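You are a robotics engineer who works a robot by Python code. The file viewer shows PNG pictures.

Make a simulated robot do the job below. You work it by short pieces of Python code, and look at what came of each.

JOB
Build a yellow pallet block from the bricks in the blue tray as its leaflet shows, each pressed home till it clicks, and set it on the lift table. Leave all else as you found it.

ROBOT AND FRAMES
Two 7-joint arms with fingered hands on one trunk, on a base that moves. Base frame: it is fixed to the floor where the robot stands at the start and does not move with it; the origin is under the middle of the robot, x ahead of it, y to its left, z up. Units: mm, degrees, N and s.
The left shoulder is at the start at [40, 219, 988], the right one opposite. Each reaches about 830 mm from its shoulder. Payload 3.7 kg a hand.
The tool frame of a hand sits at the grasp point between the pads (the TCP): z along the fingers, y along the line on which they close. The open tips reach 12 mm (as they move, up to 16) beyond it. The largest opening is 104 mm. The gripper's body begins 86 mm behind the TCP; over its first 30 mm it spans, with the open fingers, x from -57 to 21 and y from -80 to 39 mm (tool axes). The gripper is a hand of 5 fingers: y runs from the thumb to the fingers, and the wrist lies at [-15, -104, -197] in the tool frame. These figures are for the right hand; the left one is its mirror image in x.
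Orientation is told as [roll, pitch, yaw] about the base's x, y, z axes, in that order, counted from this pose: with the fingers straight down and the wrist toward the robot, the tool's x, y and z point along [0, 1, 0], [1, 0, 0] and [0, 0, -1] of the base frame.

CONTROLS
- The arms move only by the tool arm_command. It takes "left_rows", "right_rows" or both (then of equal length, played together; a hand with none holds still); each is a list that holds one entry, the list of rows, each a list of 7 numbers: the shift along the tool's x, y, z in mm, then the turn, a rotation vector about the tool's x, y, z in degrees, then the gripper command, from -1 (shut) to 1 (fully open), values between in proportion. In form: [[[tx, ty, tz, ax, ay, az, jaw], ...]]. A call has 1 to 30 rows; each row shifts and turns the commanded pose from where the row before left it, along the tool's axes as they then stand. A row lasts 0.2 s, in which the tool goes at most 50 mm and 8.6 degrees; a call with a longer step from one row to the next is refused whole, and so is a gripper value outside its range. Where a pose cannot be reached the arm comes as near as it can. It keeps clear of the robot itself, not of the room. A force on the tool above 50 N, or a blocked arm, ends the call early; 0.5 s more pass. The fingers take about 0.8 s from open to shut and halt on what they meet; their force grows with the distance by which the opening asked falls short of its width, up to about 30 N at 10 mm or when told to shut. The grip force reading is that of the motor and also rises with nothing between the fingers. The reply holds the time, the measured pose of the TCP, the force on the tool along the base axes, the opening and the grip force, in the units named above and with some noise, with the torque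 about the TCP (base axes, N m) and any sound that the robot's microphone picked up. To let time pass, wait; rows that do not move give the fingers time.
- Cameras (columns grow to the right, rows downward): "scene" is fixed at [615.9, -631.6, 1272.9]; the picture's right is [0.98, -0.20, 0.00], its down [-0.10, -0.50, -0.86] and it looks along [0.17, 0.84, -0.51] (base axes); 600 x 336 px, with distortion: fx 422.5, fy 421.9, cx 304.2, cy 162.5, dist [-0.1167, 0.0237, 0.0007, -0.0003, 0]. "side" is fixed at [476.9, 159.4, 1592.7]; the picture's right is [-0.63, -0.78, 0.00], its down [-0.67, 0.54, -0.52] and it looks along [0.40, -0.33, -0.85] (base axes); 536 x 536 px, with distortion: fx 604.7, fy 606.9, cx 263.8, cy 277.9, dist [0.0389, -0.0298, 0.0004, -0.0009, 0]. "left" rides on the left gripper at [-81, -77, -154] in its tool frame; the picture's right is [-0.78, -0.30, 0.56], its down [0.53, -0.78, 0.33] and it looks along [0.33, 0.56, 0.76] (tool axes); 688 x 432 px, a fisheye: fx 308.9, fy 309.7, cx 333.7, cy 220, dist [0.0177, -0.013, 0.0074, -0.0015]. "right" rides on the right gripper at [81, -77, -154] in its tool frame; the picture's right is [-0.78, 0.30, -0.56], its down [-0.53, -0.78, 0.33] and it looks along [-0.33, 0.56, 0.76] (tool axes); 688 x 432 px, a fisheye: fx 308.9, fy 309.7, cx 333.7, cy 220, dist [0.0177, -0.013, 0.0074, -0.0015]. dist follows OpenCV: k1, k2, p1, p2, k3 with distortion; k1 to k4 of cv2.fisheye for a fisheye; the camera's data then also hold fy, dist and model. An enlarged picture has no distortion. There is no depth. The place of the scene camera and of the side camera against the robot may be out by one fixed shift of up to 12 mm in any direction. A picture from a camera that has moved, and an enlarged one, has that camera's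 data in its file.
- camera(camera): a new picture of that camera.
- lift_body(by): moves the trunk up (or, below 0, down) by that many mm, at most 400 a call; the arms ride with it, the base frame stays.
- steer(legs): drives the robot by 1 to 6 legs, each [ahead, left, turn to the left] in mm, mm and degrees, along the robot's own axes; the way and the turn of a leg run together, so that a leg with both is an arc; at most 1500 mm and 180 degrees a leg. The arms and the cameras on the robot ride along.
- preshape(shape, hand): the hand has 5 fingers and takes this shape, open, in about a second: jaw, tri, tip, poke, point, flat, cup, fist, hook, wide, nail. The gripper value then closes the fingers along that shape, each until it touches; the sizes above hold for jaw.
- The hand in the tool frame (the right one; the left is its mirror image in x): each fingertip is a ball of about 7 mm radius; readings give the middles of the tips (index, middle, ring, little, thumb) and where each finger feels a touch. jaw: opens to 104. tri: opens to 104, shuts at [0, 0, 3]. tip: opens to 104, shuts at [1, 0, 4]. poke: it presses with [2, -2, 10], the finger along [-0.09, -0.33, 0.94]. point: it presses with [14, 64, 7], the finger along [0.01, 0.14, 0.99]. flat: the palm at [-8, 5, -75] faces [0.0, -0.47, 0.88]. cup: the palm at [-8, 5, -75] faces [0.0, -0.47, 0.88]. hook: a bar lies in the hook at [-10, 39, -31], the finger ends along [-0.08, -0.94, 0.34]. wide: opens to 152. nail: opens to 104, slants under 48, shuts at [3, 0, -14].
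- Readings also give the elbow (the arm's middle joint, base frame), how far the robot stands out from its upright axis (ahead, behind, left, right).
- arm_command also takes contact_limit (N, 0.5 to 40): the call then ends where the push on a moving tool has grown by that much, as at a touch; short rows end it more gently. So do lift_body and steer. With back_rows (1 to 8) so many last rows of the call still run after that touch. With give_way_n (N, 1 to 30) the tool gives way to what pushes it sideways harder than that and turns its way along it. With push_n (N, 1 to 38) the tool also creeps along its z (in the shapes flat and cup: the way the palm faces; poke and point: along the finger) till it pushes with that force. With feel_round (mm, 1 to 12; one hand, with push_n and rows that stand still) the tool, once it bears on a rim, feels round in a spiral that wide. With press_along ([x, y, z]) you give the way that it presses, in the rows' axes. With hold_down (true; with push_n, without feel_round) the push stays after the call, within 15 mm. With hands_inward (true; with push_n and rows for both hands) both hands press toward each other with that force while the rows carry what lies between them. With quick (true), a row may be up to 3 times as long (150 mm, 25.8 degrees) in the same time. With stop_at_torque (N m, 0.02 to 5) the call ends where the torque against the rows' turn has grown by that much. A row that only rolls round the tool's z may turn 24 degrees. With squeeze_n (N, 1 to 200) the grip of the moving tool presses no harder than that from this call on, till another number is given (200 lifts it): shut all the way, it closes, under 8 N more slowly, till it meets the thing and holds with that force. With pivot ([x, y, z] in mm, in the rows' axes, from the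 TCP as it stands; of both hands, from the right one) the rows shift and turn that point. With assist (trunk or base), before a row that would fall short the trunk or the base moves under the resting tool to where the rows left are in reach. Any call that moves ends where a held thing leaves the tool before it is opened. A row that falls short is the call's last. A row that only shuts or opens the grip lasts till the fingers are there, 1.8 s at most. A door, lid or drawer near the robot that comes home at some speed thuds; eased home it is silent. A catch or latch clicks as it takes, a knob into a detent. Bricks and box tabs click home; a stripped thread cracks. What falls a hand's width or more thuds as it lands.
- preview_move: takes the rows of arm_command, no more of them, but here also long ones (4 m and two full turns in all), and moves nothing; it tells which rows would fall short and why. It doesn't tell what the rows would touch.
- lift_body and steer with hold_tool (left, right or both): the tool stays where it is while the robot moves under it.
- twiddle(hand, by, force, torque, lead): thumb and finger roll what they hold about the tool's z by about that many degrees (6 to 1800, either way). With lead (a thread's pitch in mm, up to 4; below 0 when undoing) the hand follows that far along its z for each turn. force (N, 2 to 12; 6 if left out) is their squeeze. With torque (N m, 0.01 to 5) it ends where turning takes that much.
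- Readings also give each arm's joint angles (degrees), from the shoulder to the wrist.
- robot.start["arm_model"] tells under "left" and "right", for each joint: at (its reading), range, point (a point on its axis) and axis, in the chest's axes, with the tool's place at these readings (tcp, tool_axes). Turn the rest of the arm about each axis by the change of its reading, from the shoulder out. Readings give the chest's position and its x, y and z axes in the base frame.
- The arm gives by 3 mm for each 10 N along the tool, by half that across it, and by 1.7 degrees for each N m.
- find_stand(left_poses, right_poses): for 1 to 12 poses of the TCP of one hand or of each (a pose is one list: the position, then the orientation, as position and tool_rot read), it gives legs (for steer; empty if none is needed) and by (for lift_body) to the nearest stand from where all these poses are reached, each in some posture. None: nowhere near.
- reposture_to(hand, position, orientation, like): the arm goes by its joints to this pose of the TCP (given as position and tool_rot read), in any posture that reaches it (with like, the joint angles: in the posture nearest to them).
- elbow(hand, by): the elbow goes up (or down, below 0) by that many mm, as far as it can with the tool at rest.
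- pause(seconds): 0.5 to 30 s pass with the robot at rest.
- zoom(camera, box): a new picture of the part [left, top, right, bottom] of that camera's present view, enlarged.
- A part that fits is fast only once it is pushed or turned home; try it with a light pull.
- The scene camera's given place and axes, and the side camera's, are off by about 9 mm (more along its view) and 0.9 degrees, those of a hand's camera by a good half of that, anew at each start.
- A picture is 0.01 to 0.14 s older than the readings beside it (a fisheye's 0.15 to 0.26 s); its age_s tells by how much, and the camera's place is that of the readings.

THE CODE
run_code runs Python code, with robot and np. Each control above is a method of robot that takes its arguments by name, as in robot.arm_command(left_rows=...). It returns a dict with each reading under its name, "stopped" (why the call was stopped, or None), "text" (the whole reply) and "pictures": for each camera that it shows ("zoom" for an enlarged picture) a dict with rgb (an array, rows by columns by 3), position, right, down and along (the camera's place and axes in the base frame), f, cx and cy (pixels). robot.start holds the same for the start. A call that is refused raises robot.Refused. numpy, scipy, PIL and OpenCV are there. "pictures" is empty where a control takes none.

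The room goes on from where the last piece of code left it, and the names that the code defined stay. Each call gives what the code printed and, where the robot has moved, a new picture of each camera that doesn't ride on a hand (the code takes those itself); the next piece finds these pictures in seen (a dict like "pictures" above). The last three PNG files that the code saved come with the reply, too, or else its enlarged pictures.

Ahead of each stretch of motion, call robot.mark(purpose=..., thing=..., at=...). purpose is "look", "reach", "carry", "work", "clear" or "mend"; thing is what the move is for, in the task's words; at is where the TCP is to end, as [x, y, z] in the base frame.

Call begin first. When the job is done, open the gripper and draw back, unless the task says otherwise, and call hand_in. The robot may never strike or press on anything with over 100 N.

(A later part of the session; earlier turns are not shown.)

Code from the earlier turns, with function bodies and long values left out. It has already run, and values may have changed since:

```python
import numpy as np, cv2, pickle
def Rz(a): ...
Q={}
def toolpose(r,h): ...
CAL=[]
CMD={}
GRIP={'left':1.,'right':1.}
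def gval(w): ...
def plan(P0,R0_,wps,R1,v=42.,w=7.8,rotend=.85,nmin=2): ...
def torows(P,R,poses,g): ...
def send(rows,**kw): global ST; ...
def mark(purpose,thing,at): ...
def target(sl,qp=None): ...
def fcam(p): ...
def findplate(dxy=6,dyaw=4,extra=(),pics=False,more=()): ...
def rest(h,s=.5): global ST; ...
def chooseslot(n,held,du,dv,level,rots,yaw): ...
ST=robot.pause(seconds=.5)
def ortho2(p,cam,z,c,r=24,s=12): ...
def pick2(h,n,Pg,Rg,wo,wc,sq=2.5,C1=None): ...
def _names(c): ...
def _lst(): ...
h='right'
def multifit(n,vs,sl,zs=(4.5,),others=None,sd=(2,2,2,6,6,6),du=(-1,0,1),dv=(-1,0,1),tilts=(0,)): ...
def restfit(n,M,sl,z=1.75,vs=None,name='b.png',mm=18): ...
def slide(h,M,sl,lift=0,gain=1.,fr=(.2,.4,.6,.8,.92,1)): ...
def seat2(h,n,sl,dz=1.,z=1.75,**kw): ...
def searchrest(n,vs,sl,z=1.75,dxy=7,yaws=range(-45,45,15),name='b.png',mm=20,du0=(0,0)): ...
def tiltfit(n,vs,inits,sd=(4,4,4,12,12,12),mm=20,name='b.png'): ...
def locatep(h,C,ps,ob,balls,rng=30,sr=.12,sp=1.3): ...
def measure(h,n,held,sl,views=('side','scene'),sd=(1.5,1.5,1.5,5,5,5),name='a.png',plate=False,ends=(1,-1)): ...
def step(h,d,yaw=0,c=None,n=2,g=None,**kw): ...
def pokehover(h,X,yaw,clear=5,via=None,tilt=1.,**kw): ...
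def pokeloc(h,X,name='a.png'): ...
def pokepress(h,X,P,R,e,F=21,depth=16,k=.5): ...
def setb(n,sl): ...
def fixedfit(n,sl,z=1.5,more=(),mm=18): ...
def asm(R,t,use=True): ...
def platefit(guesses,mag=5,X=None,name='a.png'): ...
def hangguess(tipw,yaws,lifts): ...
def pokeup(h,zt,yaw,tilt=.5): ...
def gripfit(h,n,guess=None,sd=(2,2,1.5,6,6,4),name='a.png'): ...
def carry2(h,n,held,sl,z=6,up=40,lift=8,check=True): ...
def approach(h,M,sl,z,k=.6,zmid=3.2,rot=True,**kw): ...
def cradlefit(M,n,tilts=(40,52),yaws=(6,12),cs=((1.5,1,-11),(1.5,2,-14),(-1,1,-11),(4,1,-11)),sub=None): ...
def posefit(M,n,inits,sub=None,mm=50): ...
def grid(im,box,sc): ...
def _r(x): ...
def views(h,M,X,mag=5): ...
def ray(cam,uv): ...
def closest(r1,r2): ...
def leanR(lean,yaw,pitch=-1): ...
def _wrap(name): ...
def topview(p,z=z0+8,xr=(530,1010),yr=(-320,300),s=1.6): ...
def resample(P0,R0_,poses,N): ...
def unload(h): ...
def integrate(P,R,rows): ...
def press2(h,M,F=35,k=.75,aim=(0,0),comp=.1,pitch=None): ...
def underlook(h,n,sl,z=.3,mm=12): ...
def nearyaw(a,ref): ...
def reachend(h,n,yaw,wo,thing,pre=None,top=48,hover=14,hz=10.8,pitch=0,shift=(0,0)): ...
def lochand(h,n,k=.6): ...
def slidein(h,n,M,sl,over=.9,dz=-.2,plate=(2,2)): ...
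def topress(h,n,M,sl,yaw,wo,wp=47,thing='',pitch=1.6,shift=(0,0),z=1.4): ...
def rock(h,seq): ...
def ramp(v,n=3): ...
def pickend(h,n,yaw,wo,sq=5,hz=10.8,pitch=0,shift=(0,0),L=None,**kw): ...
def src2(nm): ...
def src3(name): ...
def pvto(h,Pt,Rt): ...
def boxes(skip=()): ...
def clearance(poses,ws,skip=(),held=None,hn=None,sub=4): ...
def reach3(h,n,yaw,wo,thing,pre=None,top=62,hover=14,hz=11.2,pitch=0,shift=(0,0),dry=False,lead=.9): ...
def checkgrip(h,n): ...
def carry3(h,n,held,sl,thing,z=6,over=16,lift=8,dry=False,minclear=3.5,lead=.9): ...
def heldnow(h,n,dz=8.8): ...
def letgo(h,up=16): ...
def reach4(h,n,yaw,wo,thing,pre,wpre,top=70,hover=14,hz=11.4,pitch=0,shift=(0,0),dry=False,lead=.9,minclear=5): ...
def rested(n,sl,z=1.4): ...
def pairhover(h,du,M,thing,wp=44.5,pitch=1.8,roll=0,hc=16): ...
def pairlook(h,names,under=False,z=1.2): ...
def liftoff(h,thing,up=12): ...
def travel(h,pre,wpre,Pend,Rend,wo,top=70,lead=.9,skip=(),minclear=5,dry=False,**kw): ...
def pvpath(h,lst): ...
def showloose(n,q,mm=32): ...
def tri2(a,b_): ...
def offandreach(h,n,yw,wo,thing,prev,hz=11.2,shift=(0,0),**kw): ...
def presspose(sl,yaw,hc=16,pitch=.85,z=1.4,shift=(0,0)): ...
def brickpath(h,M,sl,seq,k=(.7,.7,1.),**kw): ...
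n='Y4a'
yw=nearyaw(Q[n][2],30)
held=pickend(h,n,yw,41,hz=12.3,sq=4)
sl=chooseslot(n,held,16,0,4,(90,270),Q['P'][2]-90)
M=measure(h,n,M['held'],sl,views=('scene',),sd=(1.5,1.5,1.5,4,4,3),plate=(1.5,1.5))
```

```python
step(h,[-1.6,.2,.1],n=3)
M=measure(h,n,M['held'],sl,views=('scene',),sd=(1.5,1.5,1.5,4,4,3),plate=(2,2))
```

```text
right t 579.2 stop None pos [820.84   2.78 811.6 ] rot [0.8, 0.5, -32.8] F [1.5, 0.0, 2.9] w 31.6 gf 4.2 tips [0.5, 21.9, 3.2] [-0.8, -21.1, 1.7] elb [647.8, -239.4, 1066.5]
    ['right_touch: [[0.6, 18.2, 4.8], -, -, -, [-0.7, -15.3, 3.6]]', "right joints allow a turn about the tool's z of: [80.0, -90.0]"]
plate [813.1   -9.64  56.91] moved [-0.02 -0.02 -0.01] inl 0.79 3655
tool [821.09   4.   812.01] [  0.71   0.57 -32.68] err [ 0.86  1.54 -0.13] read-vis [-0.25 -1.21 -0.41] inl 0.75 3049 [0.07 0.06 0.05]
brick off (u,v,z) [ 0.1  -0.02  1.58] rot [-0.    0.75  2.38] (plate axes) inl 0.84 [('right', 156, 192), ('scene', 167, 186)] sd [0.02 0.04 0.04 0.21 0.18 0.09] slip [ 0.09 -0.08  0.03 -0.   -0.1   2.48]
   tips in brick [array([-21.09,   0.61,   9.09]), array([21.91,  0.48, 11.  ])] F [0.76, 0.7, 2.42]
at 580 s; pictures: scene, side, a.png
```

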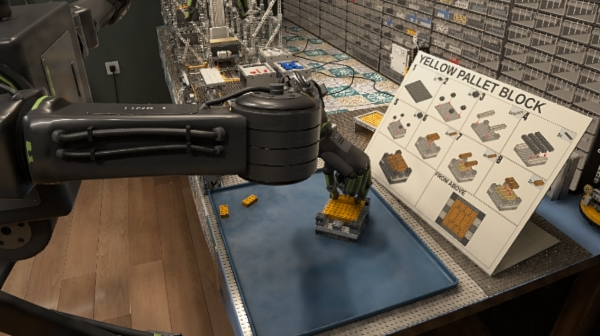

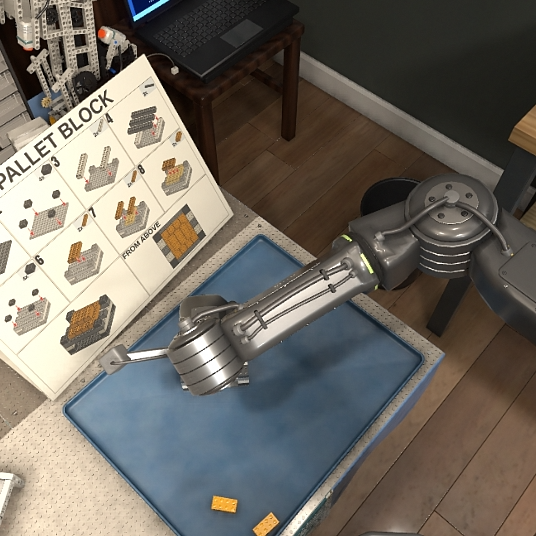

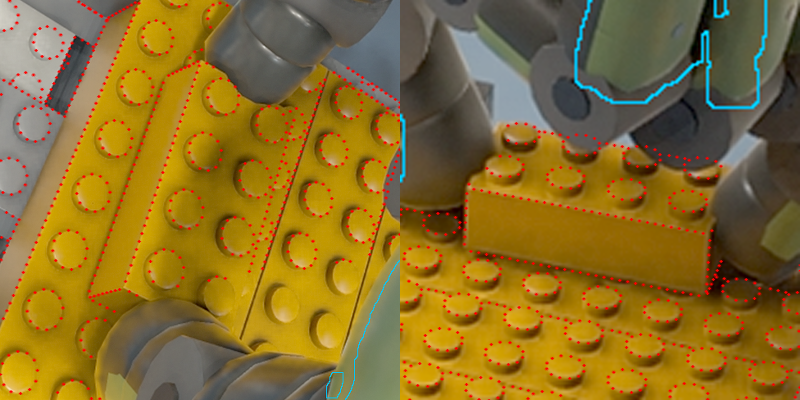

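```python
step(h,[-.15,0,.6],yaw=-2.6,c=M['tb'],n=3)
M=measure(h,n,M['held'],sl,views=('scene',),sd=(1.5,1.5,1.5,4,4,3),plate=(2,2))
```

```text
right t 580.5 stop None pos [822.44   2.88 810.7 ] rot [0.4, 0.8, -35.2] F [-0.5, 1.0, 1.1] w 31.6 gf 3.9 tips [0.5, 21.9, 3.2] [-0.8, -21.1, 1.7] elb [647.7, -236.9, 1066.3]
    ['right_touch: [[0.9, 17.4, 3.3], -, -, -, [0.3, -15.9, 3.3]]', "right joints allow a turn about the tool's z of: [70.0, -90.0]"]
plate [813.04  -9.63  56.94] moved [-0.06  0.01  0.02] inl 0.78 3669
tool [820.86   3.43 812.1 ] [  0.43   0.82 -35.18] err [ 0.78  1.02 -0.64] read-vis [ 1.57 -0.54 -1.3 ] inl 0.75 3017 [0.07 0.06 0.05]
brick off (u,v,z) [-0.16 -0.09  1.37] rot [ 0.16 -1.15 -0.1 ] (plate axes) inl 0.78 [('right', 159, 191), ('scene', 164, 184)] sd [0.02 0.04 0.04 0.21 0.18 0.09] slip [ 0.06  0.23 -0.29  1.77 -1.27  0.03]
   tips in brick [array([-21.18,   0.68,   9.37]), array([21.82,  0.44, 11.35])] F [-0.21, 0.21, 1.0]
at 581 s; pictures: scene, side, a.png
```

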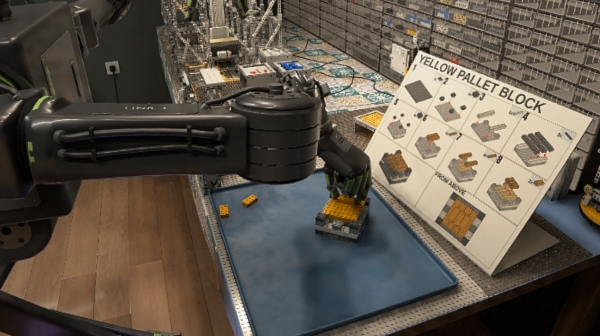

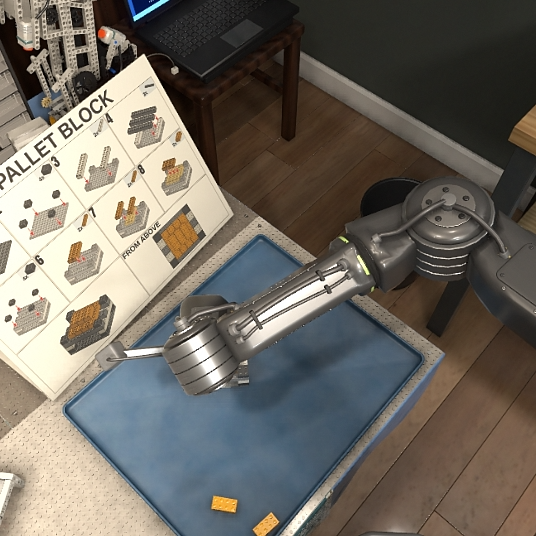

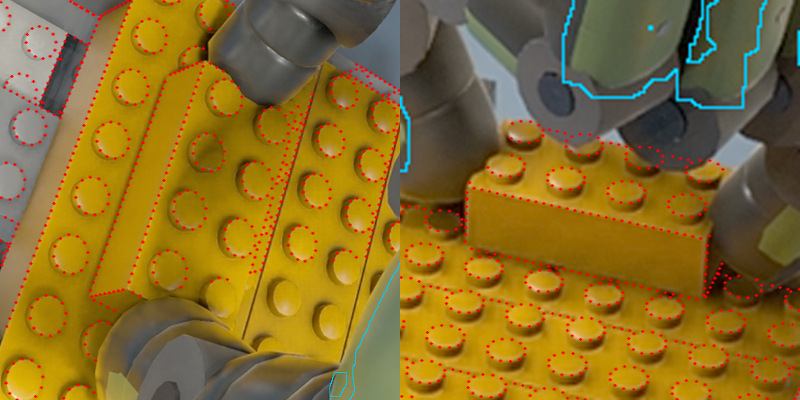

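```python
def topress(h,n,M,sl,yaw,wo,wp=47,thing='',pitch=1.6,shift=(0,0),z=1.4):
    CAL.append((h,*toolpose(ST,h),M['C'],1.)); P,R=CMD[h]; e=M['P']-P
    Pt,Rt=presspose(sl,yaw,pitch=pitch,shift=shift,z=z); Pt=Pt-.6*e*[1,1,0]; mark('work',thing,Pt-[0,0,8])
    poses=[(P,R),(P+[0,0,2],R),(P+[0,0,10],R),(np.r_[P[:2],Pt[2]],R)]; poses+=plan(poses[-1][0],R,[Pt],Rt,v=8,w=8,nmin=4)
    gs=[gval(wo)]*4+[gval(wp+(wo-wp)*s) for s in ([.55,.2]+[0]*(len(poses)-6))]
    r=send({h:torows(P,R,poses,gs)},squeeze_n=200); CMD[h]=poses[-1]; rest(h,.8)
    return seat2(h,n,sl,dz=0,z=z,plate=(2,2))
M=topress(h,n,M,sl,Q['P'][2]-90,40,wp=5.5,thing='first yellow 2x4 brick',pitch=1.8,shift=(-1.5,0)); print(ST['right_fingertips'],ST['right_gripper_width'])
```

```text
right t 583.7 stop None pos [821.03   2.39 827.3 ] rot [-0.1, 1.7, -33.2] F [0.1, 0.6, -0.8] w 11.6 gf 12.5 tips [3.3, 4.7, 0.9] [0.9, -6.2, 0.2] elb [649.1, -241.5, 1080.0]
    ["right joints allow a turn about the tool's z of: [70.0, -170.0]"]
plate [813.06  -9.65  56.91] moved [ 0.02 -0.02 -0.02] inl 0.8 4228
tool [821.27   3.06 828.17] [ -0.1    1.71 -33.17] err [ 0.55  1.54 -0.25] read-vis [-0.64 -0.67 -0.87] inl 0.76 3677 [0.07 0.07 0.04]
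brick off (u,v,z) [-0.13 -0.04  1.33] rot [ 0.11 -0.88 -0.07] (plate axes) inl 0.81 [('right', 153, 167), ('scene', 227, 232)] sd [0.02 0.04 0.04 0.22 0.17 0.1 ] slip [-0.61 -1.71  0.19  0.93 -0.37  0.02]
   tips in brick [array([-9.92, -0.33, 24.52]), array([10.03, -0.37, 26.38])] F [-0.2, 0.37, 0.12]
[[0.7, 10.2, 4.1], [-9.0, -2.6, -47.1], [-24.3, -7.5, -55.7], [-36.2, -8.9, -61.9], [0.7, -9.8, 2.8]] 2.7
at 585 s; pictures: scene, side, a.png
```

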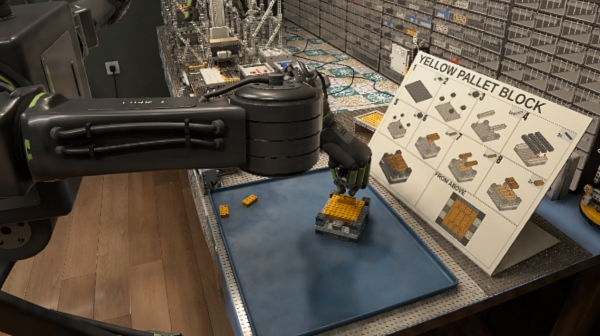

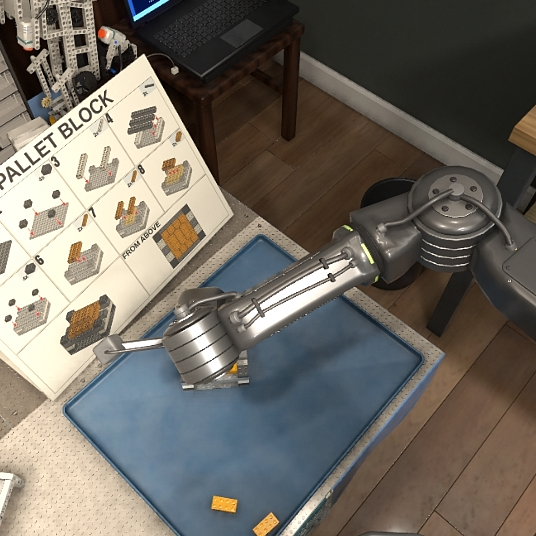

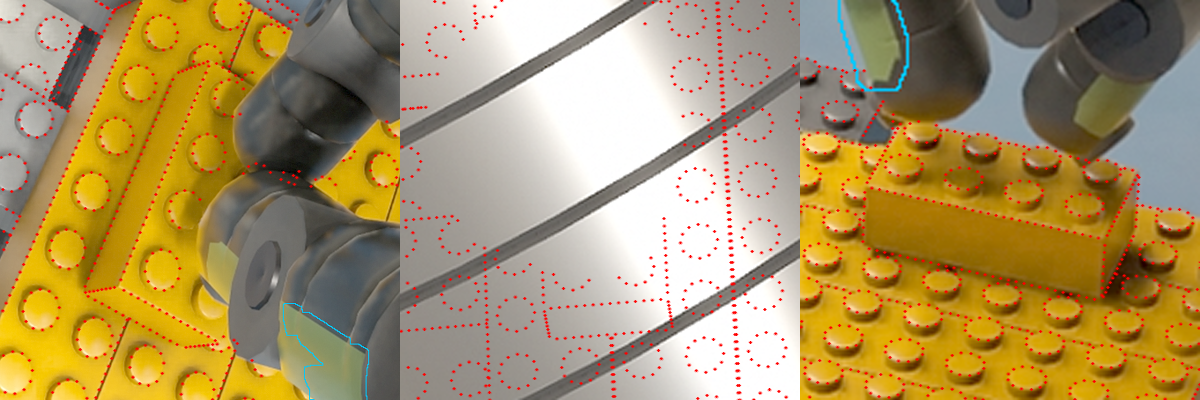

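```python
ok=press2(h,M,38,k=.7,aim=(-1.6,0),pitch=-.6); print(ok)
M2=underlook(h,n,sl,z=.4)
```

```text
>>> arm_command heard: click
right t 586.8 stop None pos [819.63   2.69 819.9 ] rot [1.2, -1.1, -32.9] F [-4.2, 1.0, 41.9] w 7.4 gf 0.1 tips [1.0, 10.0, 4.0] [-1.7, -10.0, 2.0] elb [649.0, -241.9, 1072.9]
    ['right_touch: [[3.6, 10.9, 12.7], -, -, -, [1.9, -12.8, 10.8]]', "right joints allow a turn about the tool's z of: [80.0, -90.0]", 'heard: click']
F uvz [-1.46  4.06 41.9 ] T [ 0.21 -0.15  0.  ]
True
plate [813.08  -9.71  56.86] moved [ 0.03 -0.05 -0.05] inl 0.79 3639
tool [818.32   3.37 819.97] [  1.17  -1.09 -32.92] err [-1.32  0.68  0.07] read-vis [ 1.32 -0.68 -0.07] inl 0.73 3380 [0.07 0.07 0.04]
brick off (u,v,z) [-0.1   0.05  0.03] rot [0.12 0.56 0.02] (plate axes) inl 0.75 [('right', 96, 103), ('scene', 111, 113)] sd [0.03 0.07 0.05 0.39 0.23 0.11] slip [ 1.27 -0.7  -0.44 -0.42  0.35  0.09]
   tips in brick [array([-7.32,  1.15, 18.23]), array([12.71,  3.97, 19.72])] F None
at 587 s; pictures: scene, side, a.png, b.png
```

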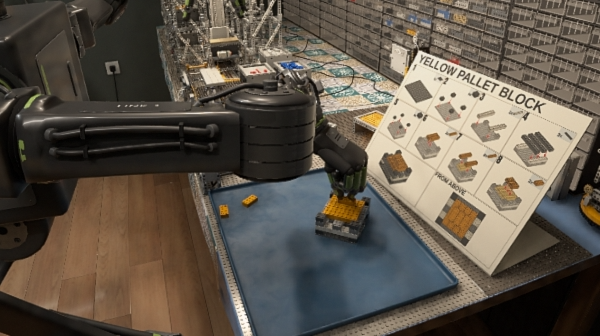

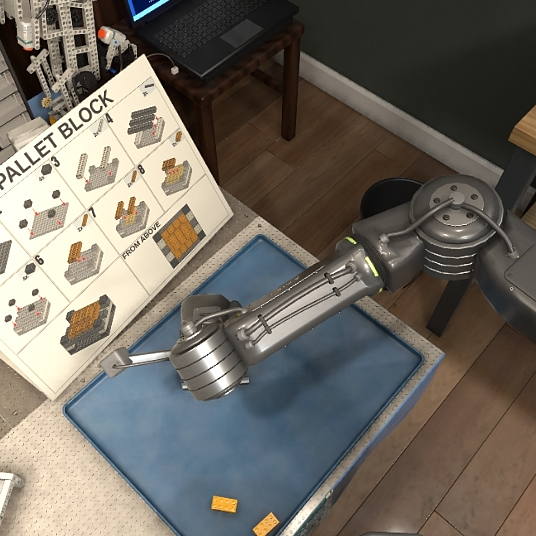

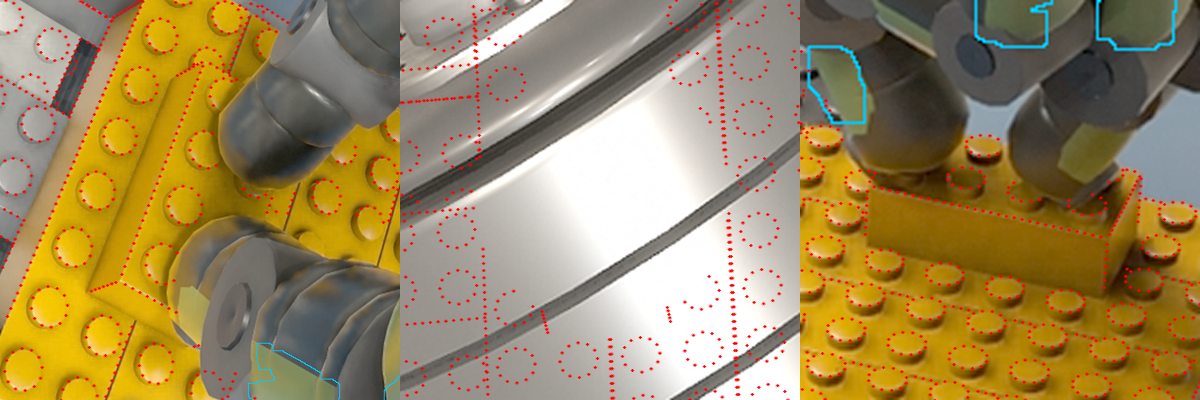

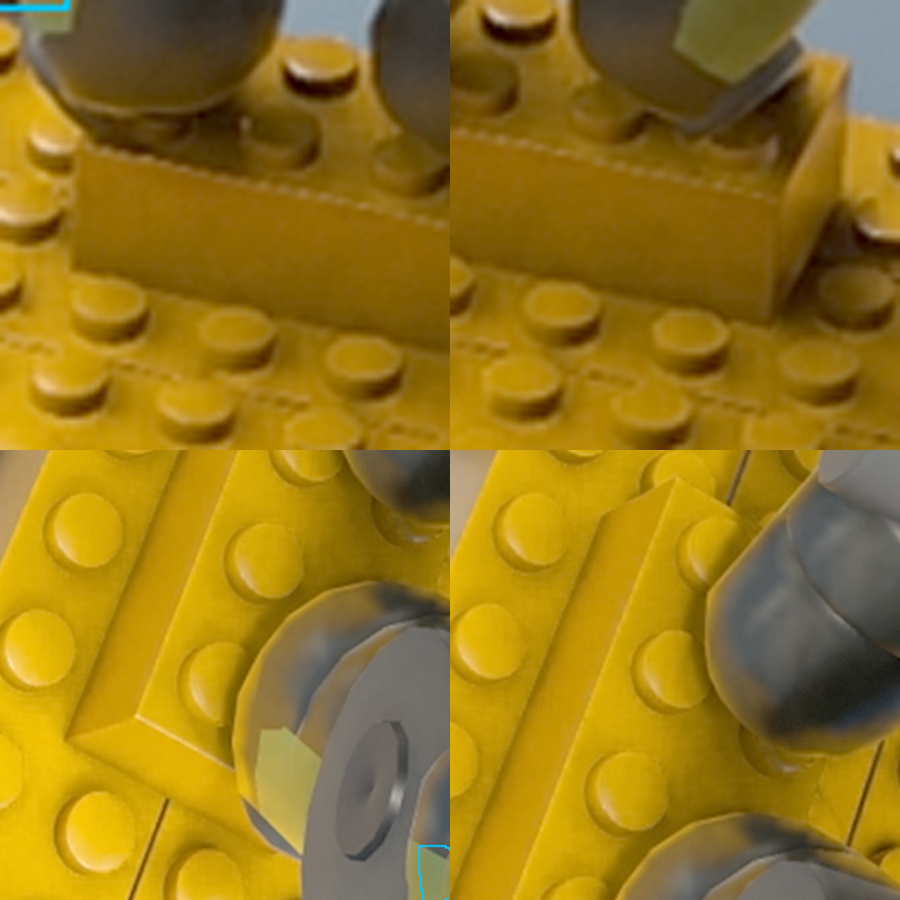

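```python
setb(n,sl)
n='Y4b'; yw=nearyaw(Q[n][2],30)
C1=offandreach(h,n,yw,41,'second yellow 2x4 brick','first yellow 2x4 brick',top=85,hover=14,hz=12.5)
```

```text
right t 587.8 stop None pos [821.63   2.69 830.1 ] rot [-0.2, -0.5, -33.0] F [-0.8, -0.1, 0.4] w 7.5 gf 0.0 tips [1.1, 9.2, 3.3] [0.1, -9.8, 3.0] elb [649.2, -237.9, 1078.6]
    ["right joints allow a turn about the tool's z of: [80.0, -180.0]"]
plate [816.65  -9.42  56.09] moved [ 3.57  0.29 -0.77] inl 0.79 4048
Y4b [ 642.31   98.91 -137.71] moved [ 0.02  0.   -0.03] 0.89 446
clear [(18.3, 'Y4a'), (23.4, 'Y4a'), (27.0, 'Y4a'), (34.7, 'Y4a'), (46.5, 'D7'), (61.0, 'D7'), (80.5, 'D7'), (72.1, 'Y4c'), (52.0, 'Y4c'), (32.9, 'Y4c'), (23.9, 'Y4c'), (21.2, 'Y4c')]
right t 590.7 stop None pos [642.78  98.32 782.25] rot [-0.1, 0.1, 42.4] F [-0.2, 0.5, 0.1] w 39.8 gf 0.1 tips [-0.3, 28.1, 3.5] [0.3, -29.1, 3.2] elb [646.8, -253.0, 1066.6]
    ["right joints allow a turn about the tool's z of: [110.0, -40.0]"]
tool [641.5   97.81 782.54] [ 0.04  0.24 42.4 ] err [-0.81 -1.1  -0.29] inl 0.87 ['Y4c'] [  4 -13] reading-vision [1.38 0.31 0.11]
tips in brick [array([-26.75,   0.51,  22.59]), array([30.45,  0.01, 23.13])]
at 591 s; pictures: scene, side, a.png
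```

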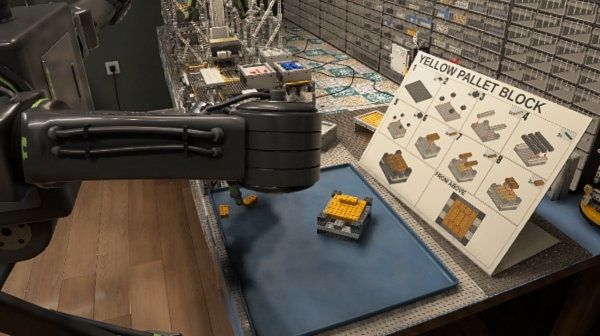

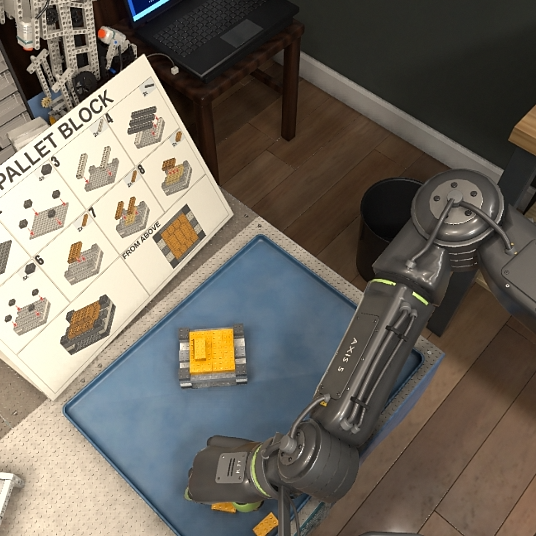

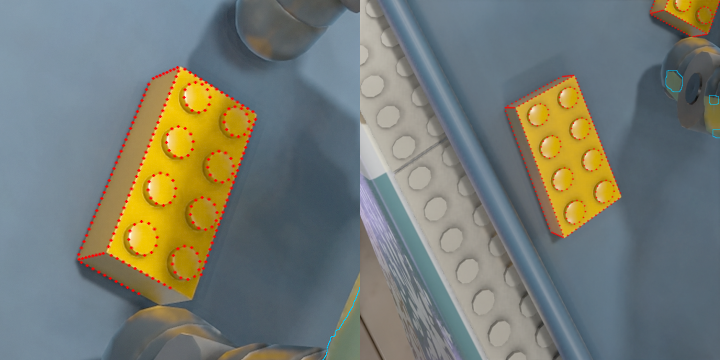

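```python
findplate(3,2)
held=pickend(h,n,yw,41,hz=12.6,sq=4); held=(held[0],held[1]+[0,0,.7]); print(held[1])
assert ST[h+'_gripper_force']>2.5 and 24<ST[h+'_gripper_width']<36
sl=chooseslot(n,held,0,0,4,(90,270),Q['P'][2]-90)
carry3(h,n,held,(sl[0],sl[1]+[-4,0,0]),'second yellow 2x4 brick',over=19,z=6.5,minclear=3)
M=measure(h,n,held,sl,sd=(2,2,2,6,6,6),plate=(2,2))
```

```text
plate [816.69  -9.49  56.03] moved [ 0.04 -0.06 -0.06] inl 0.82 6433
right t 594.0 stop None pos [644.68  99.91 769.75] rot [0.0, 0.2, 42.2] F [-0.1, 0.8, 0.3] w 24.5 gf 4.1 tips [-0.7, 19.4, 4.2] [0.1, -23.9, 3.2] elb [645.8, -250.3, 1058.5]
    ['left_mean force: [-0.25, 0.0, -0.13]', 'right_mean force: [-0.04, -0.18, 0.2]', 'right_touch: [[1.2, 14.2, 5.2], -, -, -, [-0.6, -18.5, 3.4]]', "right joints allow a turn about the tool's z of: [110.0, -40.0]"]
right t 594.5 stop None pos [644.68 100.01 769.75] rot [0.0, 0.2, 42.2] F [0.2, 0.0, 0.4] w 24.5 gf 4.3 tips [-0.7, 19.4, 4.2] [0.1, -23.9, 3.2] elb [645.8, -250.3, 1058.5]
    ['left_mean force: [0.25, 0.15, -0.33]', 'right_mean force: [-0.54, -0.37, 0.38]', 'right_touch: [[0.8, 15.0, 5.5], -, -, -, [0.2, -17.9, 3.9]]']
[-0.3  -2.25 13.2 ]
clear [(26.8, 'Y4c'), (33.0, 'Y4c'), (50.1, 'Y4c'), (70.8, 'Y4c'), (78.6, 'D7'), (58.2, 'D7'), (38.9, 'Y8b'), (25.2, 'Y8a'), (12.8, 'Y4a'), (8.1, 'Y4a'), (4.1, 'Y4a'), (4.0, 'Y4a')]
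right t 597.6 stop None pos [819.75 -15.01 817.41] rot [0.0, 0.1, -34.1] F [0.1, -0.4, 1.0] w 24.7 gf 4.2 tips [-0.7, 19.0, 5.4] [0.1, -23.9, 3.2] elb [648.6, -257.2, 1068.1]
    ['right_touch: [[0.7, 14.3, 5.3], -, -, -, [0.5, -18.5, 4.0]]', "right joints allow a turn about the tool's z of: [80.0, -180.0]"]
plate [816.67  -9.46  56.04] moved [-0.02  0.03  0.01] inl 0.79 3952
tool [819.16 -14.39 818.01] [ -0.08   0.06 -33.89] err [ 2.64 -0.56  0.39] read-vis [ 0.38 -0.42 -0.8 ] inl 0.72 3288 [0.06 0.05 0.04]
brick off (u,v,z) [-3.43 -3.09  6.55] rot [-0.34  0.16  0.07] (plate axes) inl 0.8 [('right', 163, 187), ('scene', 188, 189)] sd [0.02 0.03 0.03 0.19 0.17 0.09] slip [ 0.2  -0.62 -0.33 -0.23 -0.1  -0.05]
   tips in brick [array([-20.78,   0.  ,   7.99]), array([22.1 , -0.79, 10.49])] F [0.37, 0.08, -0.06]
at 598 s; pictures: scene, side, a.png
```

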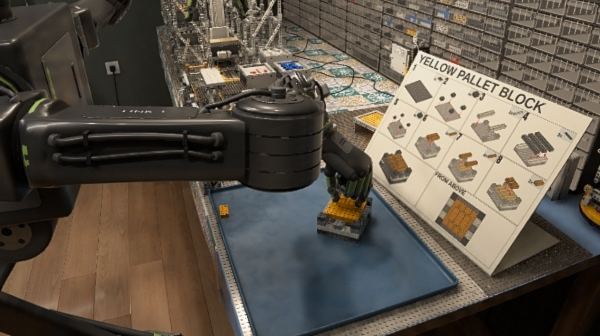

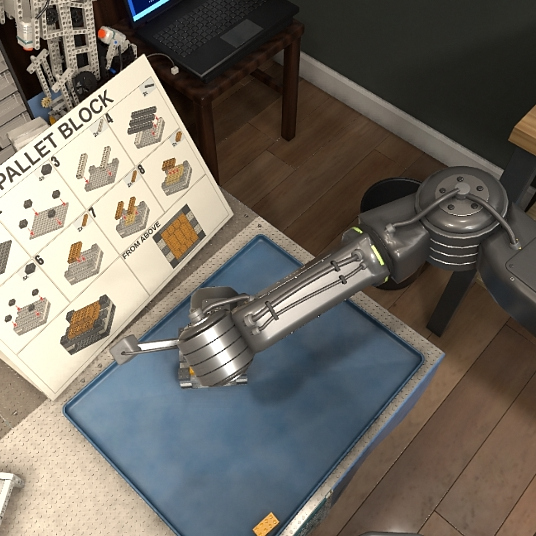

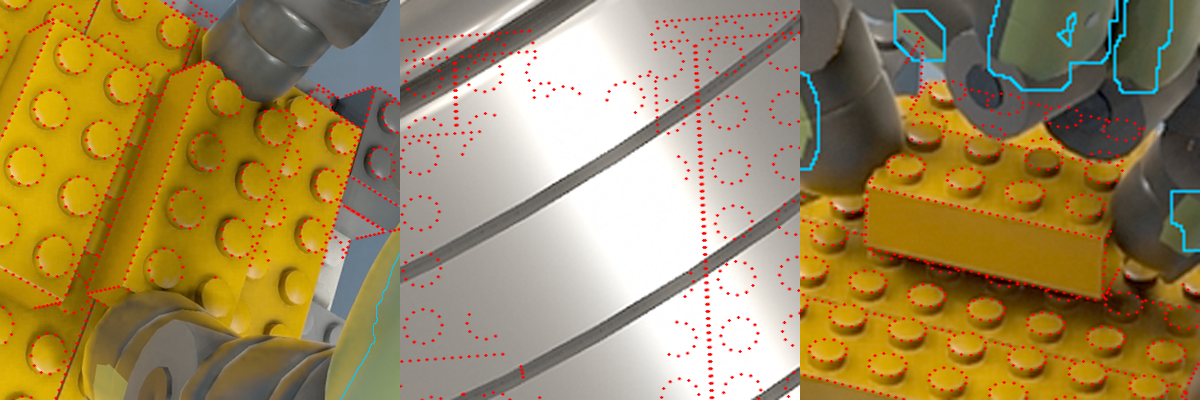

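```python
r=approach(h,M,(sl[0],sl[1]+[-.2,0,0]),1.0,k=.7)
M=measure(h,n,M['held'],sl,views=('scene',),sd=(1.5,1.5,1.5,4,4,3),plate=(2,2))
```

```text
right t 599.3 stop None pos [819.65  -8.12 812.41] rot [0.1, 0.7, -34.0] F [0.1, 0.0, 1.9] w 24.6 gf 4.2 tips [-0.7, 19.0, 5.4] [0.1, -23.9, 3.2] elb [648.3, -250.5, 1067.1]
    ['right_touch: [[1.3, 15.5, 5.5], -, -, -, [-0.5, -17.8, 3.0]]', "right joints allow a turn about the tool's z of: [80.0, -180.0]"]
plate [817.22  -8.47  56.3 ] moved [0.55 0.99 0.26] inl 0.79 3710
tool [818.06  -7.99 813.3 ] [  0.08   0.71 -33.87] err [-0.39  2.08  0.84] read-vis [ 1.48 -0.23 -0.99] inl 0.71 3184 [0.06 0.06 0.04]
brick off (u,v,z) [0.14 1.41 1.78] rot [ 0.24 -0.35  0.24] (plate axes) inl 0.81 [('right', 114, 148), ('scene', 184, 189)] sd [0.03 0.04 0.03 0.25 0.23 0.11] slip [-0.01 -0.09 -0.07  0.25 -0.25  0.41]
   tips in brick [array([-20.74,   0.05,   8.03]), array([22.14, -1.06, 10.59])] F [-0.08, 0.18, 1.2]
at 600 s; pictures: scene, side, a.png
```

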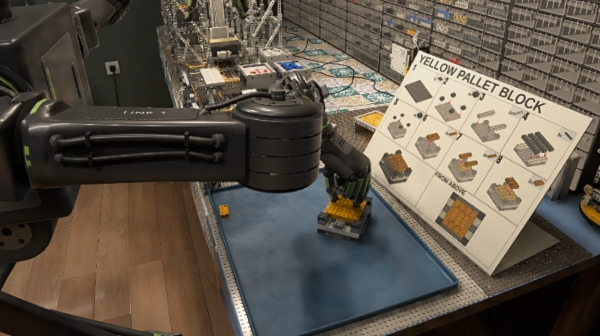

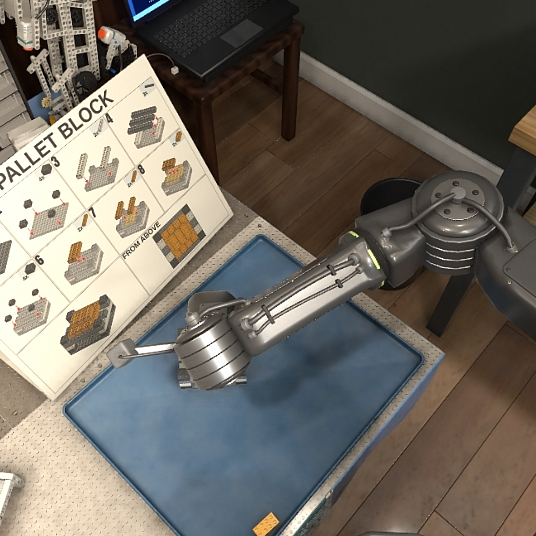

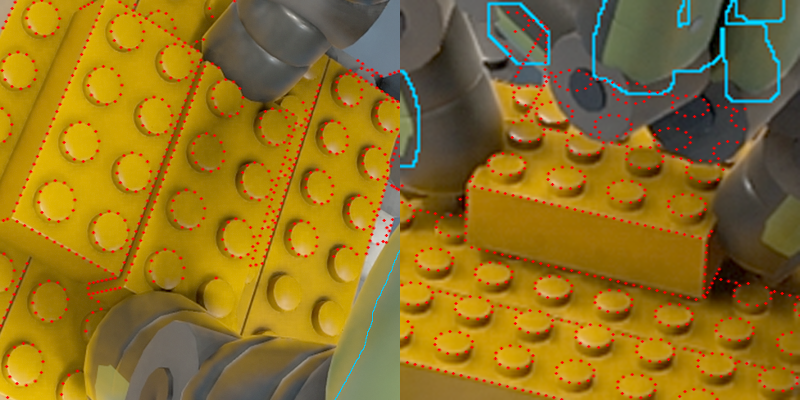

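```python
P,R=CMD[h]; Rp=Rz(Q['P'][2])
poses=[(P+Rp@np.array(d),R) for d in ([-.1,-.6,0],[-.15,-1.3,-.3],[-.15,-1.7,-.8])]
r=send({h:torows(P,R,poses,GRIP[h])}); CMD[h]=poses[-1]; rest(h)
M=measure(h,n,M['held'],sl,views=('scene',),sd=(1.5,1.5,1.5,3,3,3),plate=(2,2))
```

```text
right t 600.6 stop None pos [819.05  -9.62 812.31] rot [0.2, 0.6, -34.0] F [-0.7, 0.5, 4.4] w 24.6 gf 4.7 tips [-0.2, 18.1, 4.2] [0.1, -23.9, 3.2] elb [645.6, -251.4, 1062.4]
    ['right_touch: [[2.5, 15.7, 7.9], -, -, -, [0.7, -17.8, 3.7]]', "right joints allow a turn about the tool's z of: [80.0, -180.0]"]
plate [817.22  -8.49  56.29] moved [ 0.   -0.02 -0.  ] inl 0.8 3694
tool [818.93  -9.06 812.98] [  0.15   0.6  -33.87] err [-0.85  2.08  1.32] read-vis [ 0.12 -0.56 -0.77] inl 0.72 3210 [0.06 0.05 0.04]
brick off (u,v,z) [-0.23  0.64  1.69] rot [-0.07 -0.61  0.47] (plate axes) inl 0.79 [('right', 113, 143), ('scene', 181, 184)] sd [0.03 0.04 0.03 0.24 0.23 0.11] slip [-0.48  0.32  0.24  0.06 -0.27  0.23]
   tips in brick [array([-20.44,  -0.39,   8.93]), array([21.53, -1.17, 10.42])] F [-0.9, 0.8, 4.45]
at 601 s; pictures: scene, side, a.png
```

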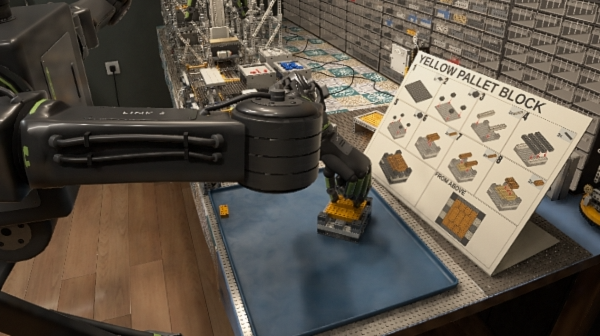

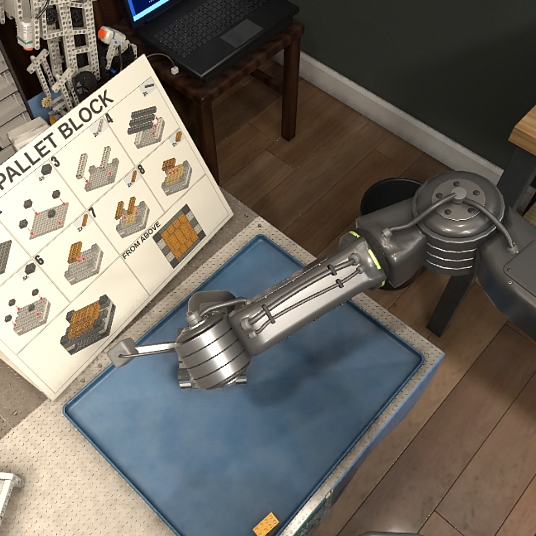

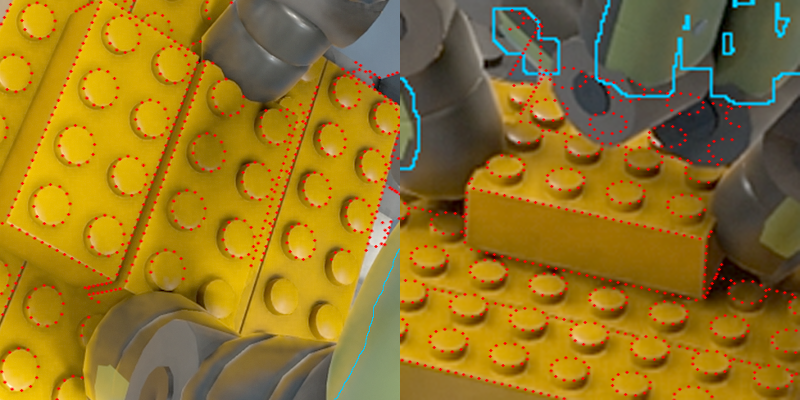

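```python
P,R=CMD[h]; Rp=Rz(Q['P'][2])
poses=[(P+Rp@np.array(d),R) for d in ([.1,-.2,.9],[.35,-.75,1.2],[.35,-.8,.9])]
r=send({h:torows(P,R,poses,GRIP[h])}); CMD[h]=poses[-1]; rest(h)
M=measure(h,n,M['held'],sl,views=('scene',),sd=(1.5,1.5,1.5,3,3,3),plate=(2,2))
```

```text
right t 601.7 stop None pos [819.65 -11.02 812.11] rot [0.1, 0.7, -34.0] F [0.0, -1.1, 2.0] w 24.4 gf 5.1 tips [0.0, 19.0, 4.0] [0.1, -23.9, 3.2] elb [645.6, -251.4, 1062.4]
    ['right_touch: [[-0.1, 14.0, 4.7], -, -, -, [-0.4, -18.0, 2.8]]', "right joints allow a turn about the tool's z of: [80.0, -180.0]"]
plate [817.21  -8.5   56.29] moved [-0.01 -0.   -0.  ] inl 0.79 3757
tool [819.27  -9.43 812.4 ] [  0.08   0.73 -33.87] err [-1.37  1.86 -0.15] read-vis [ 0.48 -1.29 -0.49] inl 0.71 3164 [0.06 0.06 0.04]
brick off (u,v,z) [ 0.07 -0.    1.4 ] rot [ 0.16 -1.02 -0.24] (plate axes) inl 0.78 [('right', 112, 144), ('scene', 185, 189)] sd [0.03 0.05 0.04 0.25 0.24 0.11] slip [ 0.36  0.22  0.28  0.46 -0.18 -0.71]
   tips in brick [array([-21.16,  -0.5 ,   8.87]), array([21.93, -1.66, 10.29])] F [-0.06, -0.71, 1.44]
at 602 s; pictures: scene, side, a.png
```

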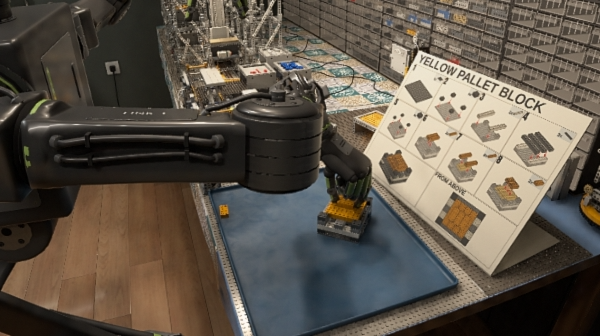

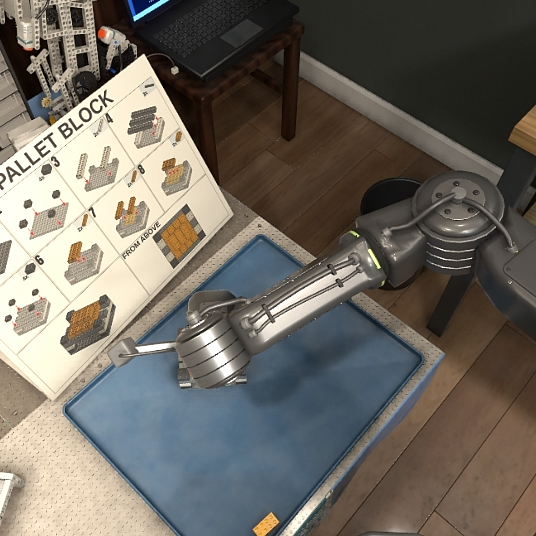

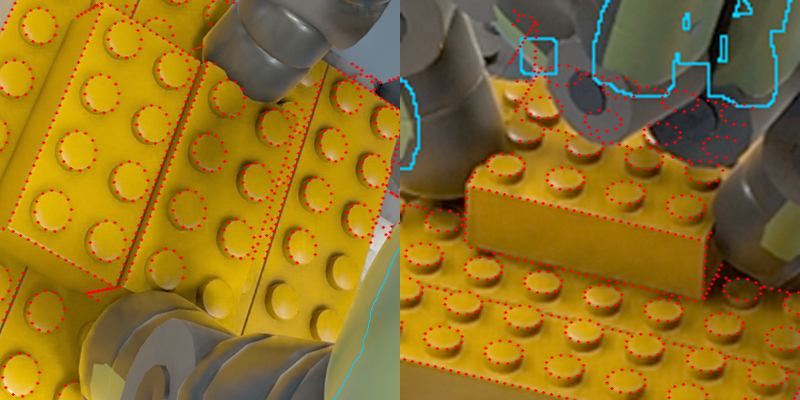

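```python
M=topress(h,n,M,sl,Q['P'][2]-90,40,wp=4.5,thing='second yellow 2x4 brick',pitch=.4,shift=(-1.5,-.6)); print(ST['right_fingertips'],ST['right_gripper_width'])
```

```text
right t 604.9 stop None pos [816.64 -11.31 827.61] rot [0.1, 0.7, -33.8] F [0.5, 0.6, 0.9] w 8.4 gf 14.8 tips [1.0, 9.6, 4.7] [-0.2, -12.7, 3.4] elb [646.9, -250.9, 1074.4]
    ["right joints allow a turn about the tool's z of: [80.0, -180.0]"]
plate [817.83  -7.06  53.27] moved [ 0.62  1.44 -3.02] inl 0.64 2647
tool [817.93  -9.96 828.16] [  0.1    0.4  -33.34] err [ 0.08  1.57 -0.27] read-vis [-0.99 -1.35 -0.65] inl 0.62 2043 [0.12 0.09 0.07]
brick off (u,v,z) [-3.82  2.16  2.19] rot [1.12 5.89 2.36] (plate axes) inl 0.58 [('right', 74, 161), ('scene', 177, 226)] sd [0.04 0.05 0.05 0.32 0.29 0.16] slip [-3.12 -1.59  1.03 -4.35  4.27 -1.09]
   tips in brick [array([-11.51,  -0.32,  24.78]), array([ 6.58,  0.63, 24.65])] F [0.0, 0.11, 0.05]
[[1.3, 8.0, 3.6], [-9.1, -3.8, -47.7], [-25.3, -7.0, -55.7], [-36.3, -7.9, -61.8], [0.7, -10.1, 3.4]] 4.0
at 606 s; pictures: scene, side, a.png
```

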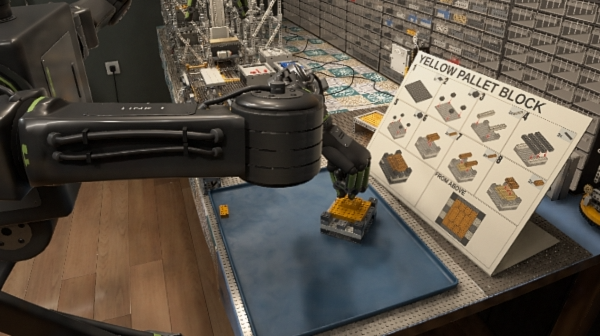

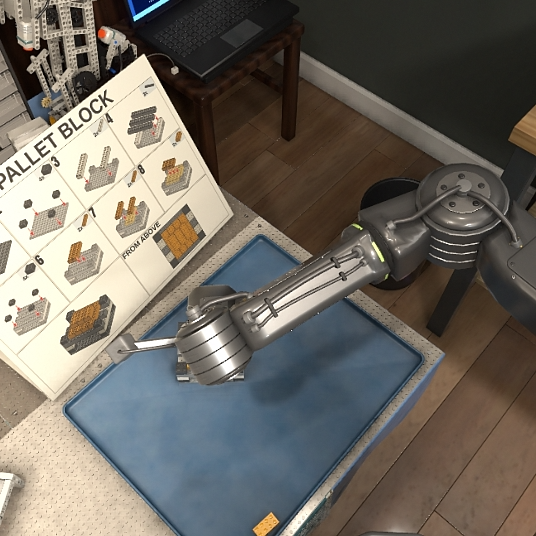

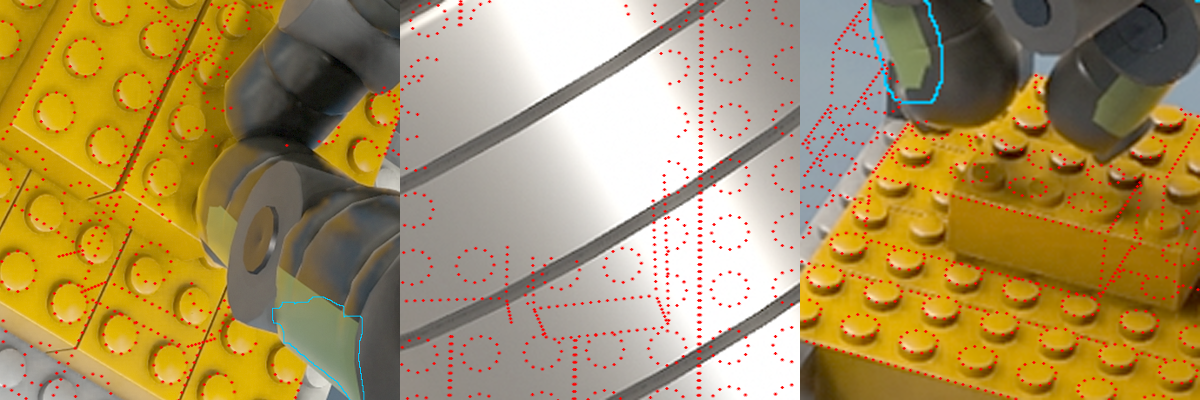

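```python
Q['P']=np.array([826.,-12.,53.3]); Rd,td=target(sl)
vs=findplate(12,5,pics=True)
M=seat2(h,n,sl,dz=0,z=1.4,plate=(1.5,1.5))
```

```text
plate [824.15 -11.8   53.13] moved [-1.85  0.2  -0.17] inl 0.8 3884
plate [824.15 -11.79  53.12] moved [-0.    0.01 -0.01] inl 0.8 3917
tool [817.82  -9.88 828.21] [  0.14   0.3  -33.42] err [-0.03  1.66 -0.22] read-vis [-0.88 -1.43 -0.7 ] inl 0.73 3755 [0.07 0.06 0.04]
brick off (u,v,z) [0.35 0.07 1.36] rot [ 0.1  -2.15 -0.07] (plate axes) inl 0.8 [('right', 103, 123), ('scene', 195, 199)] sd [0.03 0.06 0.03 0.33 0.25 0.1 ] slip [ 0.01 -1.53  0.16  1.72 -1.06 -0.36]
   tips in brick [array([-1.71, -0.12, 25.29]), array([16.32,  1.58, 25.62])] F [0.0, 0.11, 0.05]
at 606 s; pictures: b.png, a.png
```

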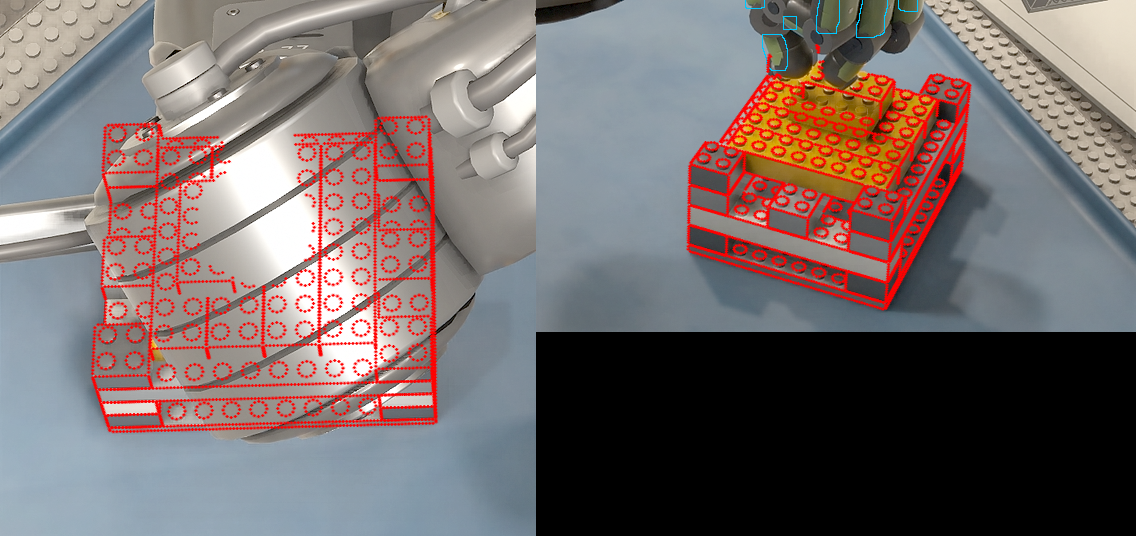

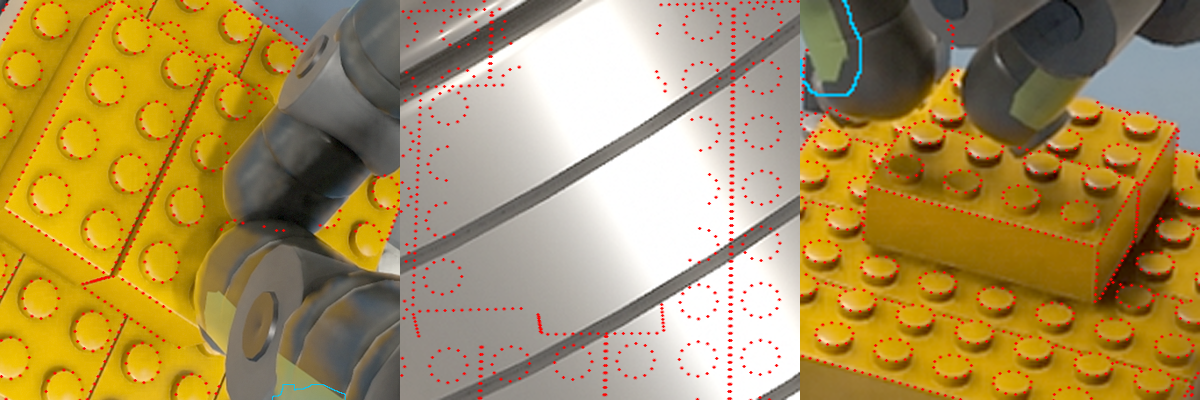

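```python
P,R=CMD[h]; e=M['P']-P
Pt,Rt=presspose(sl,Q['P'][2]-90,pitch=.4,shift=(-1.6,-.6),hc=14.5); Pt=Pt-.75*e; mark('work','second yellow 2x4 brick',Pt-[0,0,7])
poses=plan(P,R,[Pt],Rt,v=4,nmin=3); r=send({h:torows(P,R,poses,GRIP[h])}); CMD[h]=poses[-1]; rest(h)
M=seat2(h,n,sl,dz=0,z=1.4,plate=(1.5,1.5))
```

```text
right t 606.6 stop None pos [822.74 -11.91 826.71] rot [-0.1, 0.4, -36.8] F [0.2, 0.0, 0.3] w 4.0 gf 0.0 tips [1.2, 9.5, 4.3] [1.0, -11.3, 3.5] elb [646.7, -248.3, 1072.6]
    ["right joints allow a turn about the tool's z of: [80.0, -180.0]"]
plate [824.16 -11.78  53.14] moved [0.01 0.01 0.02] inl 0.81 3973
tool [822.87 -11.44 826.6 ] [ -0.13   0.48 -36.63] err [-0.96  3.59 -0.49] read-vis [-0.13 -0.47  0.21] inl 0.75 3818 [0.06 0.06 0.04]
brick off (u,v,z) [0.63 0.12 1.01] rot [ 0.2  -1.31 -0.24] (plate axes) inl 0.71 [('right', 93, 110), ('scene', 171, 175)] sd [0.03 0.07 0.04 0.37 0.26 0.13] slip [ 1.27 -3.08  0.1   1.22 -0.78 -0.47]
   tips in brick [array([-8.27, -0.67, 23.3 ]), array([12.53, -0.32, 24.21])] F [0.22, 0.05, 0.01]
at 607 s; pictures: scene, side, a.png
```

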